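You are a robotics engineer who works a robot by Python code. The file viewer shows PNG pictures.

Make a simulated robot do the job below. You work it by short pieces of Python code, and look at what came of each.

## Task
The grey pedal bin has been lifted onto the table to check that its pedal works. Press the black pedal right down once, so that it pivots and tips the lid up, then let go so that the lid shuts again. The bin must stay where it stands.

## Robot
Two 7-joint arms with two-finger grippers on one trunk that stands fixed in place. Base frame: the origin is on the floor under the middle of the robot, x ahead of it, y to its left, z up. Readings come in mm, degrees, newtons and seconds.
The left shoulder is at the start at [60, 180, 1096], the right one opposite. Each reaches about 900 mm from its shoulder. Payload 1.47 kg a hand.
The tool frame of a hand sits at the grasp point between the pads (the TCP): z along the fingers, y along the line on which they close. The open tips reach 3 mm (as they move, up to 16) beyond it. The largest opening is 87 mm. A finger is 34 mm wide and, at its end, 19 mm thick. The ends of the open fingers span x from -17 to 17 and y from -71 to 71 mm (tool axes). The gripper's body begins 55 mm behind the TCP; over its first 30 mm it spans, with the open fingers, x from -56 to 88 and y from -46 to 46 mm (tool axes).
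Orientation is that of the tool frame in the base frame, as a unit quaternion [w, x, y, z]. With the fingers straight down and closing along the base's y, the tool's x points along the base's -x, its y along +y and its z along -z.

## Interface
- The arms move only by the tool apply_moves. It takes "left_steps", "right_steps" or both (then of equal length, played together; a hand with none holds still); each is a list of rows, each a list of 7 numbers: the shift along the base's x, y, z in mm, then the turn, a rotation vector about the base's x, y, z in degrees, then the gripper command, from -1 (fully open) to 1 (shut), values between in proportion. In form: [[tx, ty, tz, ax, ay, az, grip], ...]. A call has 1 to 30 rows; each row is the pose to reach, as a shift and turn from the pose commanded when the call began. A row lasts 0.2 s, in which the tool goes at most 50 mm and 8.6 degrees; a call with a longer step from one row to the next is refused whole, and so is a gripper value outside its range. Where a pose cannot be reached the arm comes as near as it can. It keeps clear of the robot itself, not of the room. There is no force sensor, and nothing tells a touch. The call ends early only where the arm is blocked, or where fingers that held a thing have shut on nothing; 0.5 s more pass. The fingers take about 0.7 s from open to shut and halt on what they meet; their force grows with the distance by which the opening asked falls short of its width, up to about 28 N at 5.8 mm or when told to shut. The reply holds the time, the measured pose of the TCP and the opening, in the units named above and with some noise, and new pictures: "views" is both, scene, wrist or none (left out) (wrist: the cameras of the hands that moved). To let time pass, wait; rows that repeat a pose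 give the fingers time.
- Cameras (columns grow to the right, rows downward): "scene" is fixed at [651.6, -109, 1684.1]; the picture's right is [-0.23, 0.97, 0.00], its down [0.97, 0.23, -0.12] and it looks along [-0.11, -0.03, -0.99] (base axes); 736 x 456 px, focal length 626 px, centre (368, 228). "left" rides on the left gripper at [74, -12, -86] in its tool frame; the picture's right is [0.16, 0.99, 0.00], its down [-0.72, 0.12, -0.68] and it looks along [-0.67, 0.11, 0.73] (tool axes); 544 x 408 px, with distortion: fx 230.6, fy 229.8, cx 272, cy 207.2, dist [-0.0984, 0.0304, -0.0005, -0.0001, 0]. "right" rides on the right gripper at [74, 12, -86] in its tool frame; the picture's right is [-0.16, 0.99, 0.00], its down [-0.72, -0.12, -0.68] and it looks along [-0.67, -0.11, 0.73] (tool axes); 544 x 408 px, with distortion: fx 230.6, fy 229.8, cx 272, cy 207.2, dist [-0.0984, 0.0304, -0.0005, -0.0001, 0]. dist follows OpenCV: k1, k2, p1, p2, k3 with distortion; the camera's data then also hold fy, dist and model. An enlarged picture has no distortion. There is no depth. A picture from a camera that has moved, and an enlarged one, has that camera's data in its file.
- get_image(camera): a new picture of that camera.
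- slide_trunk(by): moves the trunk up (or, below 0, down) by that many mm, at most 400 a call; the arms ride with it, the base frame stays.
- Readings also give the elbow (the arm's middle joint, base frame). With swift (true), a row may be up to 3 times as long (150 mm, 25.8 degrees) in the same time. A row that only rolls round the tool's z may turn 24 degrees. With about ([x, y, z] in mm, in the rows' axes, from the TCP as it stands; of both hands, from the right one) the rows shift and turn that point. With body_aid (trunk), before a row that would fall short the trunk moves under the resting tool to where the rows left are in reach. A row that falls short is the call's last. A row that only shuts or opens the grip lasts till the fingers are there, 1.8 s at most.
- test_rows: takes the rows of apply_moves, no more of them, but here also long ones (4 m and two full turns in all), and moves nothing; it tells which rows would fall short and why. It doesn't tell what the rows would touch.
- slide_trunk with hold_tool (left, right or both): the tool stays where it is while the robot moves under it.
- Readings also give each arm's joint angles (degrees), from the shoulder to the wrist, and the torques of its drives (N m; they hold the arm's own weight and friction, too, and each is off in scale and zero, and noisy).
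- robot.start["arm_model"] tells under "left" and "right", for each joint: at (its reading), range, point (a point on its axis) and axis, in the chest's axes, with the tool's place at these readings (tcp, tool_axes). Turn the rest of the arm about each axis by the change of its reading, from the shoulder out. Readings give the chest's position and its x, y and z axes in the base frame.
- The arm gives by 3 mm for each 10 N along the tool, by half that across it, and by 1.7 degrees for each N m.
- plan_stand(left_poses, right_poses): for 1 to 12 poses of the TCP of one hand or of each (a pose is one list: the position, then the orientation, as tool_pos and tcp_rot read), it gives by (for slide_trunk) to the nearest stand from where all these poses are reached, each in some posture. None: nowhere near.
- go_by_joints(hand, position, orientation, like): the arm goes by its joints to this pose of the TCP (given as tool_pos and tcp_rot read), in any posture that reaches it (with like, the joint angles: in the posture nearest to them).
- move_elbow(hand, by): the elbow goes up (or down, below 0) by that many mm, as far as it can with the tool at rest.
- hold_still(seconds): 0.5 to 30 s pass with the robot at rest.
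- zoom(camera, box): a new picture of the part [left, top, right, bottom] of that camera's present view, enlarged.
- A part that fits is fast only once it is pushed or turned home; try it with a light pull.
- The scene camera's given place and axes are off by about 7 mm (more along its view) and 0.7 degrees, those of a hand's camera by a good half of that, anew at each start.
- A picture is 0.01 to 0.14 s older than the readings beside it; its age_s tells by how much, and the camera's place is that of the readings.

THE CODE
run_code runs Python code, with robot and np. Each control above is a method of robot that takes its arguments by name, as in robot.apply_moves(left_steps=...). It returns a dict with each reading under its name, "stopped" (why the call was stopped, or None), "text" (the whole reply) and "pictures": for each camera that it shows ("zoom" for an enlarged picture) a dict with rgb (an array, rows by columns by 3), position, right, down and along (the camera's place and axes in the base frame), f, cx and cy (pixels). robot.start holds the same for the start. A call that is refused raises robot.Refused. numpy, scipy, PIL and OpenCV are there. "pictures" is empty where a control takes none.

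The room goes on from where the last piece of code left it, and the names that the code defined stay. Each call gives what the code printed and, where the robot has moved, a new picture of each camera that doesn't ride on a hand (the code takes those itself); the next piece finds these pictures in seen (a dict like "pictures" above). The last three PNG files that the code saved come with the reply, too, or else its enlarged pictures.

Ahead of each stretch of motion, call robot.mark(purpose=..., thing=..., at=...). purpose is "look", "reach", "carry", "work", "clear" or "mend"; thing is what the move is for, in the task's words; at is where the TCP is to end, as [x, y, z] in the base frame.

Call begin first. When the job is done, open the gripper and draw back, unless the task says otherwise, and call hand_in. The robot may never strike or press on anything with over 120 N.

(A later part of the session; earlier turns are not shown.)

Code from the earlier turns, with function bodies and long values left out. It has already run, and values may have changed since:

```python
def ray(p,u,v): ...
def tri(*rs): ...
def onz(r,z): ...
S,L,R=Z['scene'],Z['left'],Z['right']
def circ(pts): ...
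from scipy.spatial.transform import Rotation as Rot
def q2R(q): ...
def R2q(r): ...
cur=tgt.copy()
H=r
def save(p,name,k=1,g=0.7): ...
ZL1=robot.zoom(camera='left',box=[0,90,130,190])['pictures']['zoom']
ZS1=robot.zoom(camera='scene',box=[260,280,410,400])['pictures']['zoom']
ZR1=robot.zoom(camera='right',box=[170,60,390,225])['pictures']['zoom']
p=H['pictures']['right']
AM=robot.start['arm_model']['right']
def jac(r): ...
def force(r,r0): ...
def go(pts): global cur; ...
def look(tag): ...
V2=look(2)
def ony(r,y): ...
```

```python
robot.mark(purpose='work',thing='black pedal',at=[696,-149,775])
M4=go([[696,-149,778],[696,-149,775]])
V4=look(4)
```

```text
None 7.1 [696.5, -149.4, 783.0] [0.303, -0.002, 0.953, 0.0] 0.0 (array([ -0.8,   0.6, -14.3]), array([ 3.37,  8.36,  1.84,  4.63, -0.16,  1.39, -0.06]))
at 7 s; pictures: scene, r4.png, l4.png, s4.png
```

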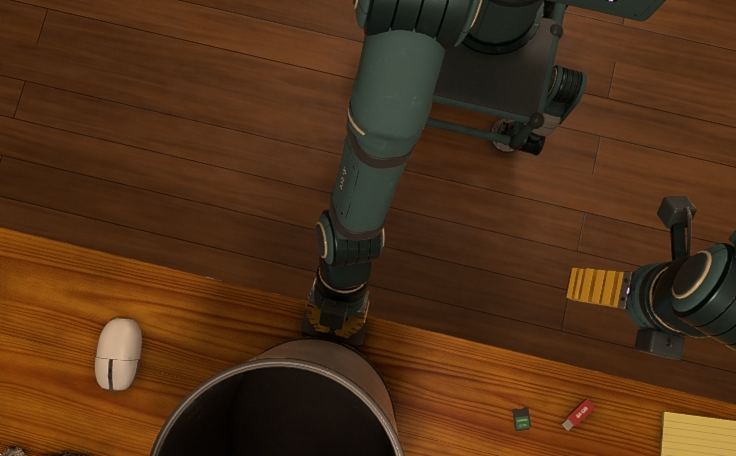

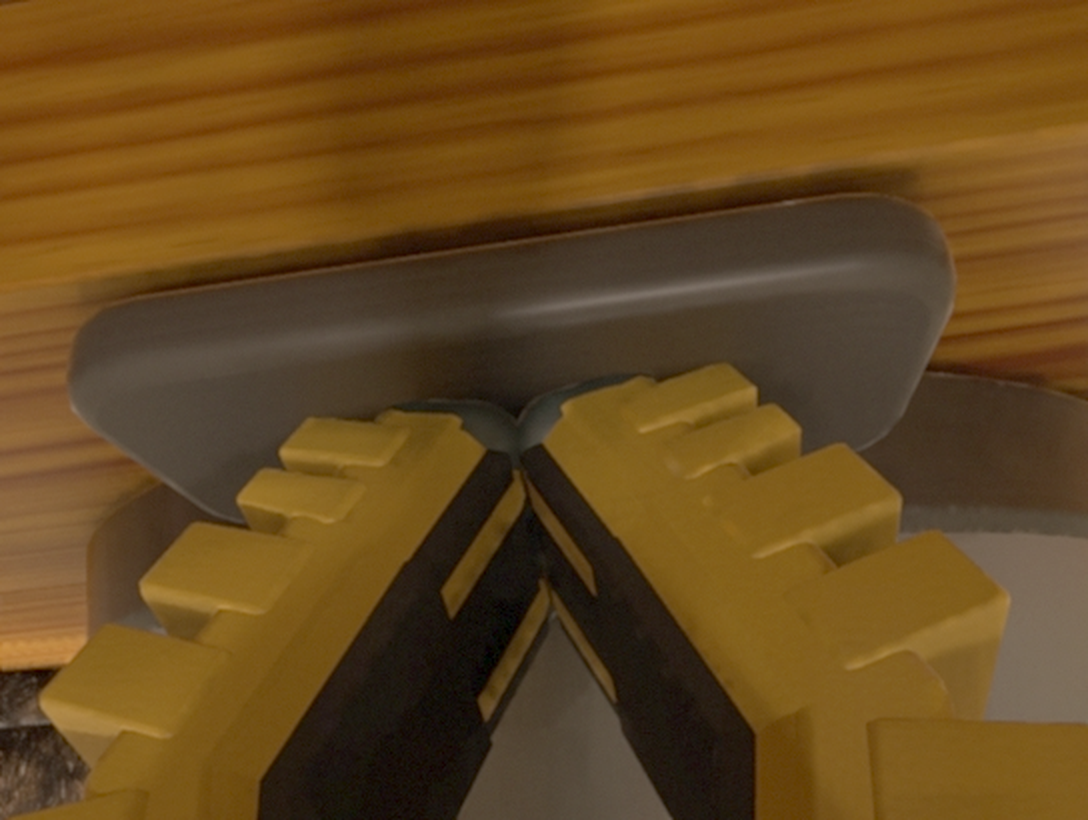

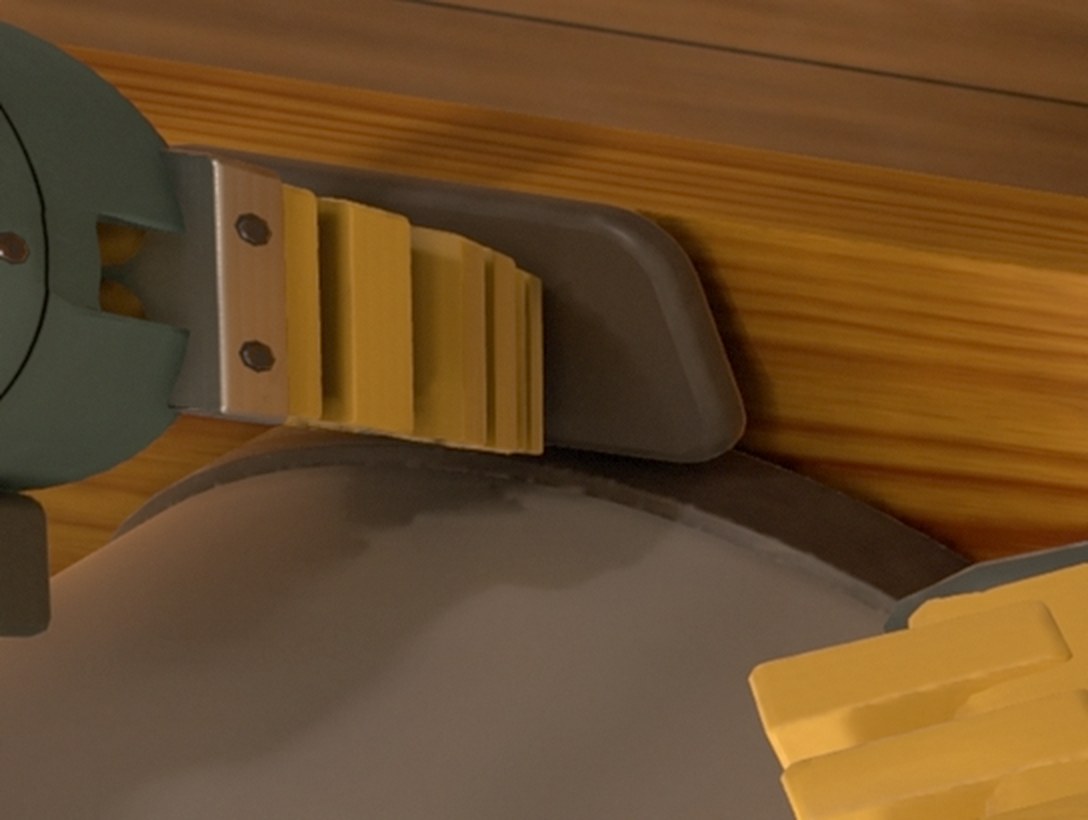

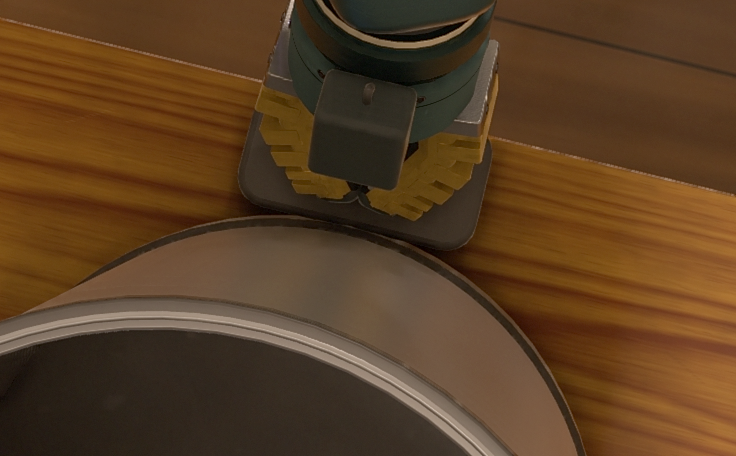

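```python
pts=[([696,-149,782],1),([696,-149,789],1),([696,-149,795],1),([696,-149,801],1),([696,-149,806],1),([696,-149,812],1),([694,-149,822],1),([684,-150,840],1),([662,-152,864],0.4),([634,-155,890],-0.3),([608,-158,913],-1),([590,-160,928],-1),([584,-160,933],-1)]
rows=[[float(v) for v in np.array(p)-cur]+[0,0,0,g] for p,g in pts]
robot.mark(purpose='clear',thing='black pedal',at=pts[-1][0])
r=robot.apply_moves(right_steps=rows,views='both');cur=np.array(pts[-1][0],float)
print(r['text'])
save(r['pictures']['right'],'r5.png',2)
b=robot.zoom(camera='left',box=[0,90,130,190])['pictures']['zoom'];save(b,'l5.png',2)
c=robot.zoom(camera='scene',box=[260,280,410,400])['pictures']['zoom'];save(c,'s5.png',1)
```

```text
time_s: 10.1
left_tool_pos: [587.5, 173.8, 1000.9]
left_tcp_rot: [0.0, 0.0, 1.0, 0.0]
left_width: 86.7
left_joint angles: [-7.2, 36.2, -4.1, 92.8, -21.8, 54.4, 17.2]
left_joint torques: [-5.63, -17.49, 2.98, -8.85, -0.14, 0.08, 0.26]
left_elbow: [303.7, 245.5, 1359.0]
right_tool_pos: [583.0, -159.9, 931.8]
right_tcp_rot: [0.304, -0.003, 0.953, 0.001]
right_width: 87.1
right_joint angles: [-35.0, 42.7, -40.3, 120.7, -18.5, -10.5, 23.7]
right_joint torques: [-5.25, -13.34, -0.97, -5.04, 0.06, -0.55, -0.11]
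right_elbow: [293.3, -138.8, 1374.0]
right joints allow a turn about the tool's z of: [310.0, -290.0]
trunk travel left (down, up): [-96.0, 134.0]
chest position: [31.1, -0.5, 1096.4]
chest axes: [[1.0, 0.0, 0.0], [0.0, 1.0, 0.0], [0.0, 0.0, 1.0]]
at 10 s; pictures: scene, r5.png, l5.png, s5.png
```

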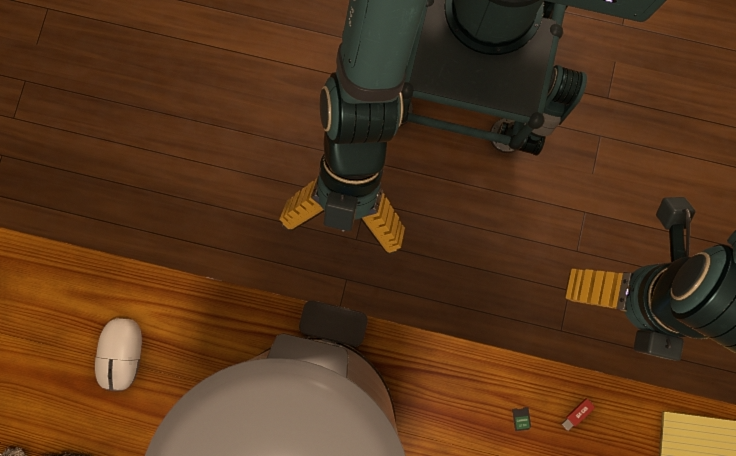

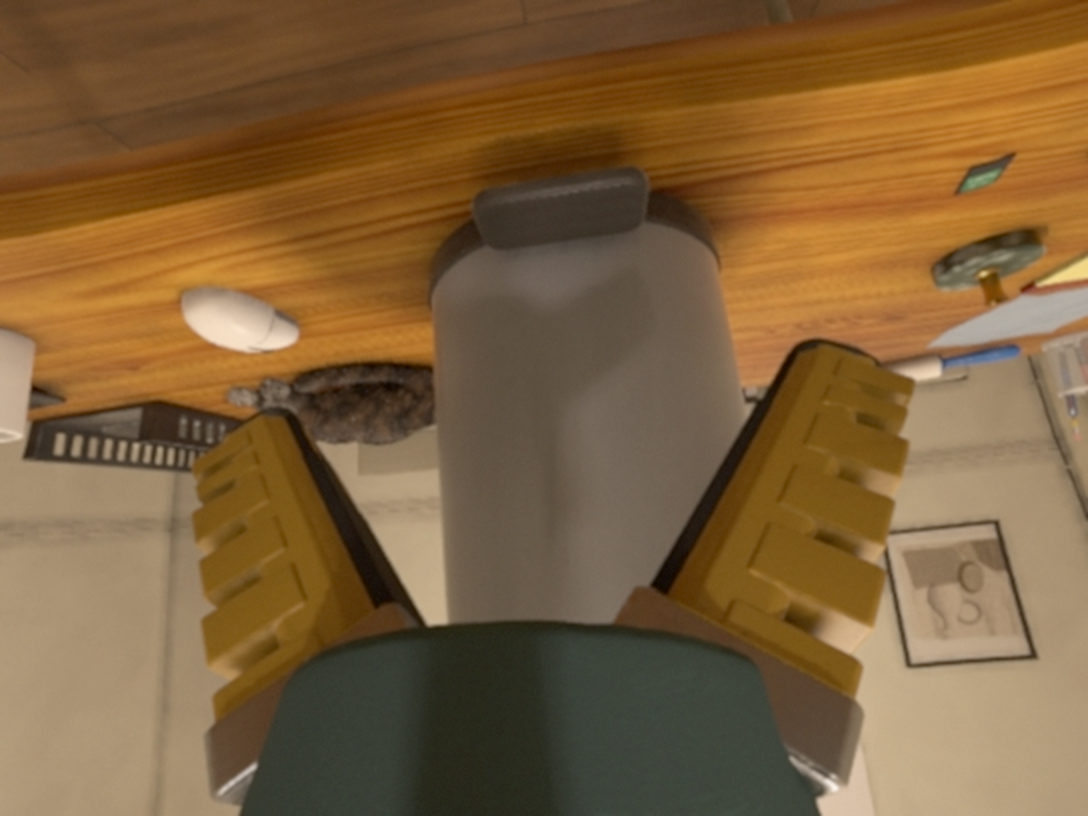

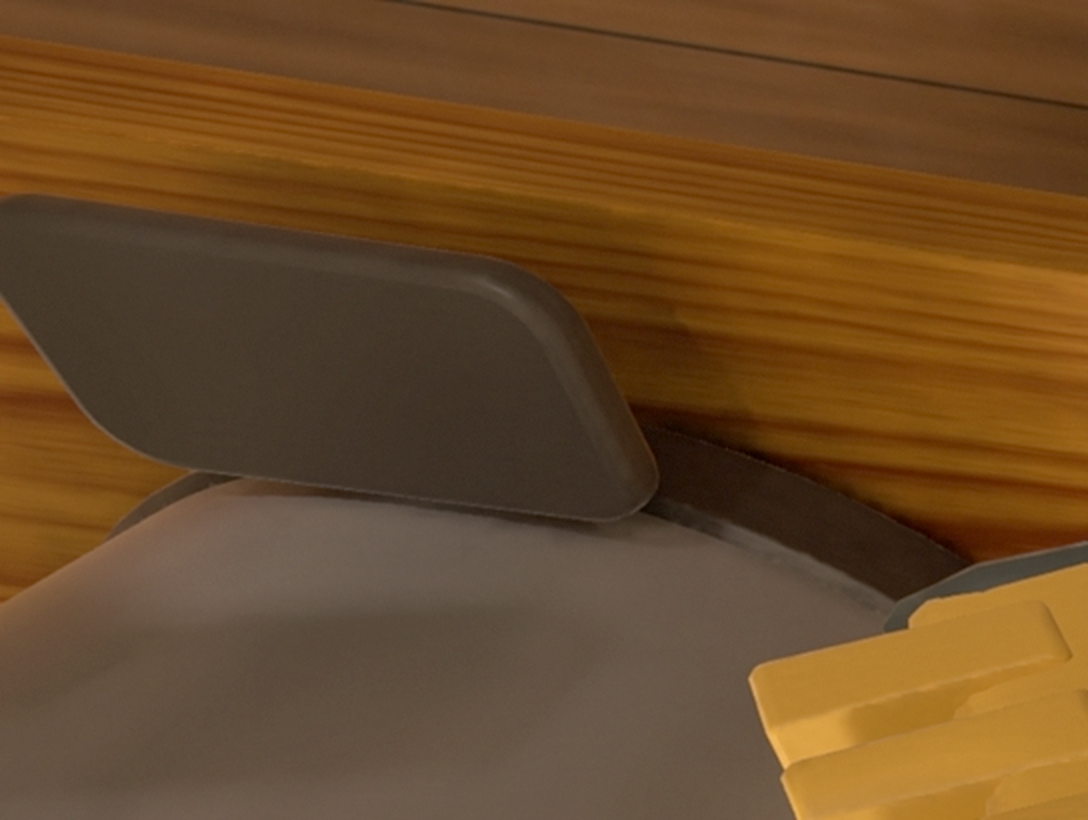

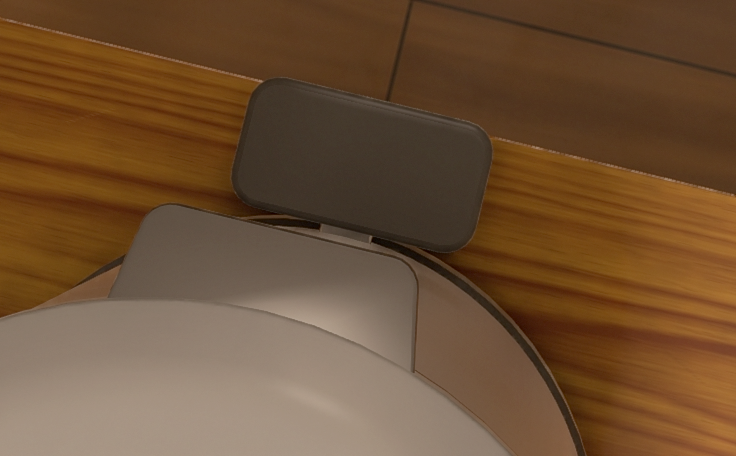

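Request:
hand_in()

```text
Handed in.
```

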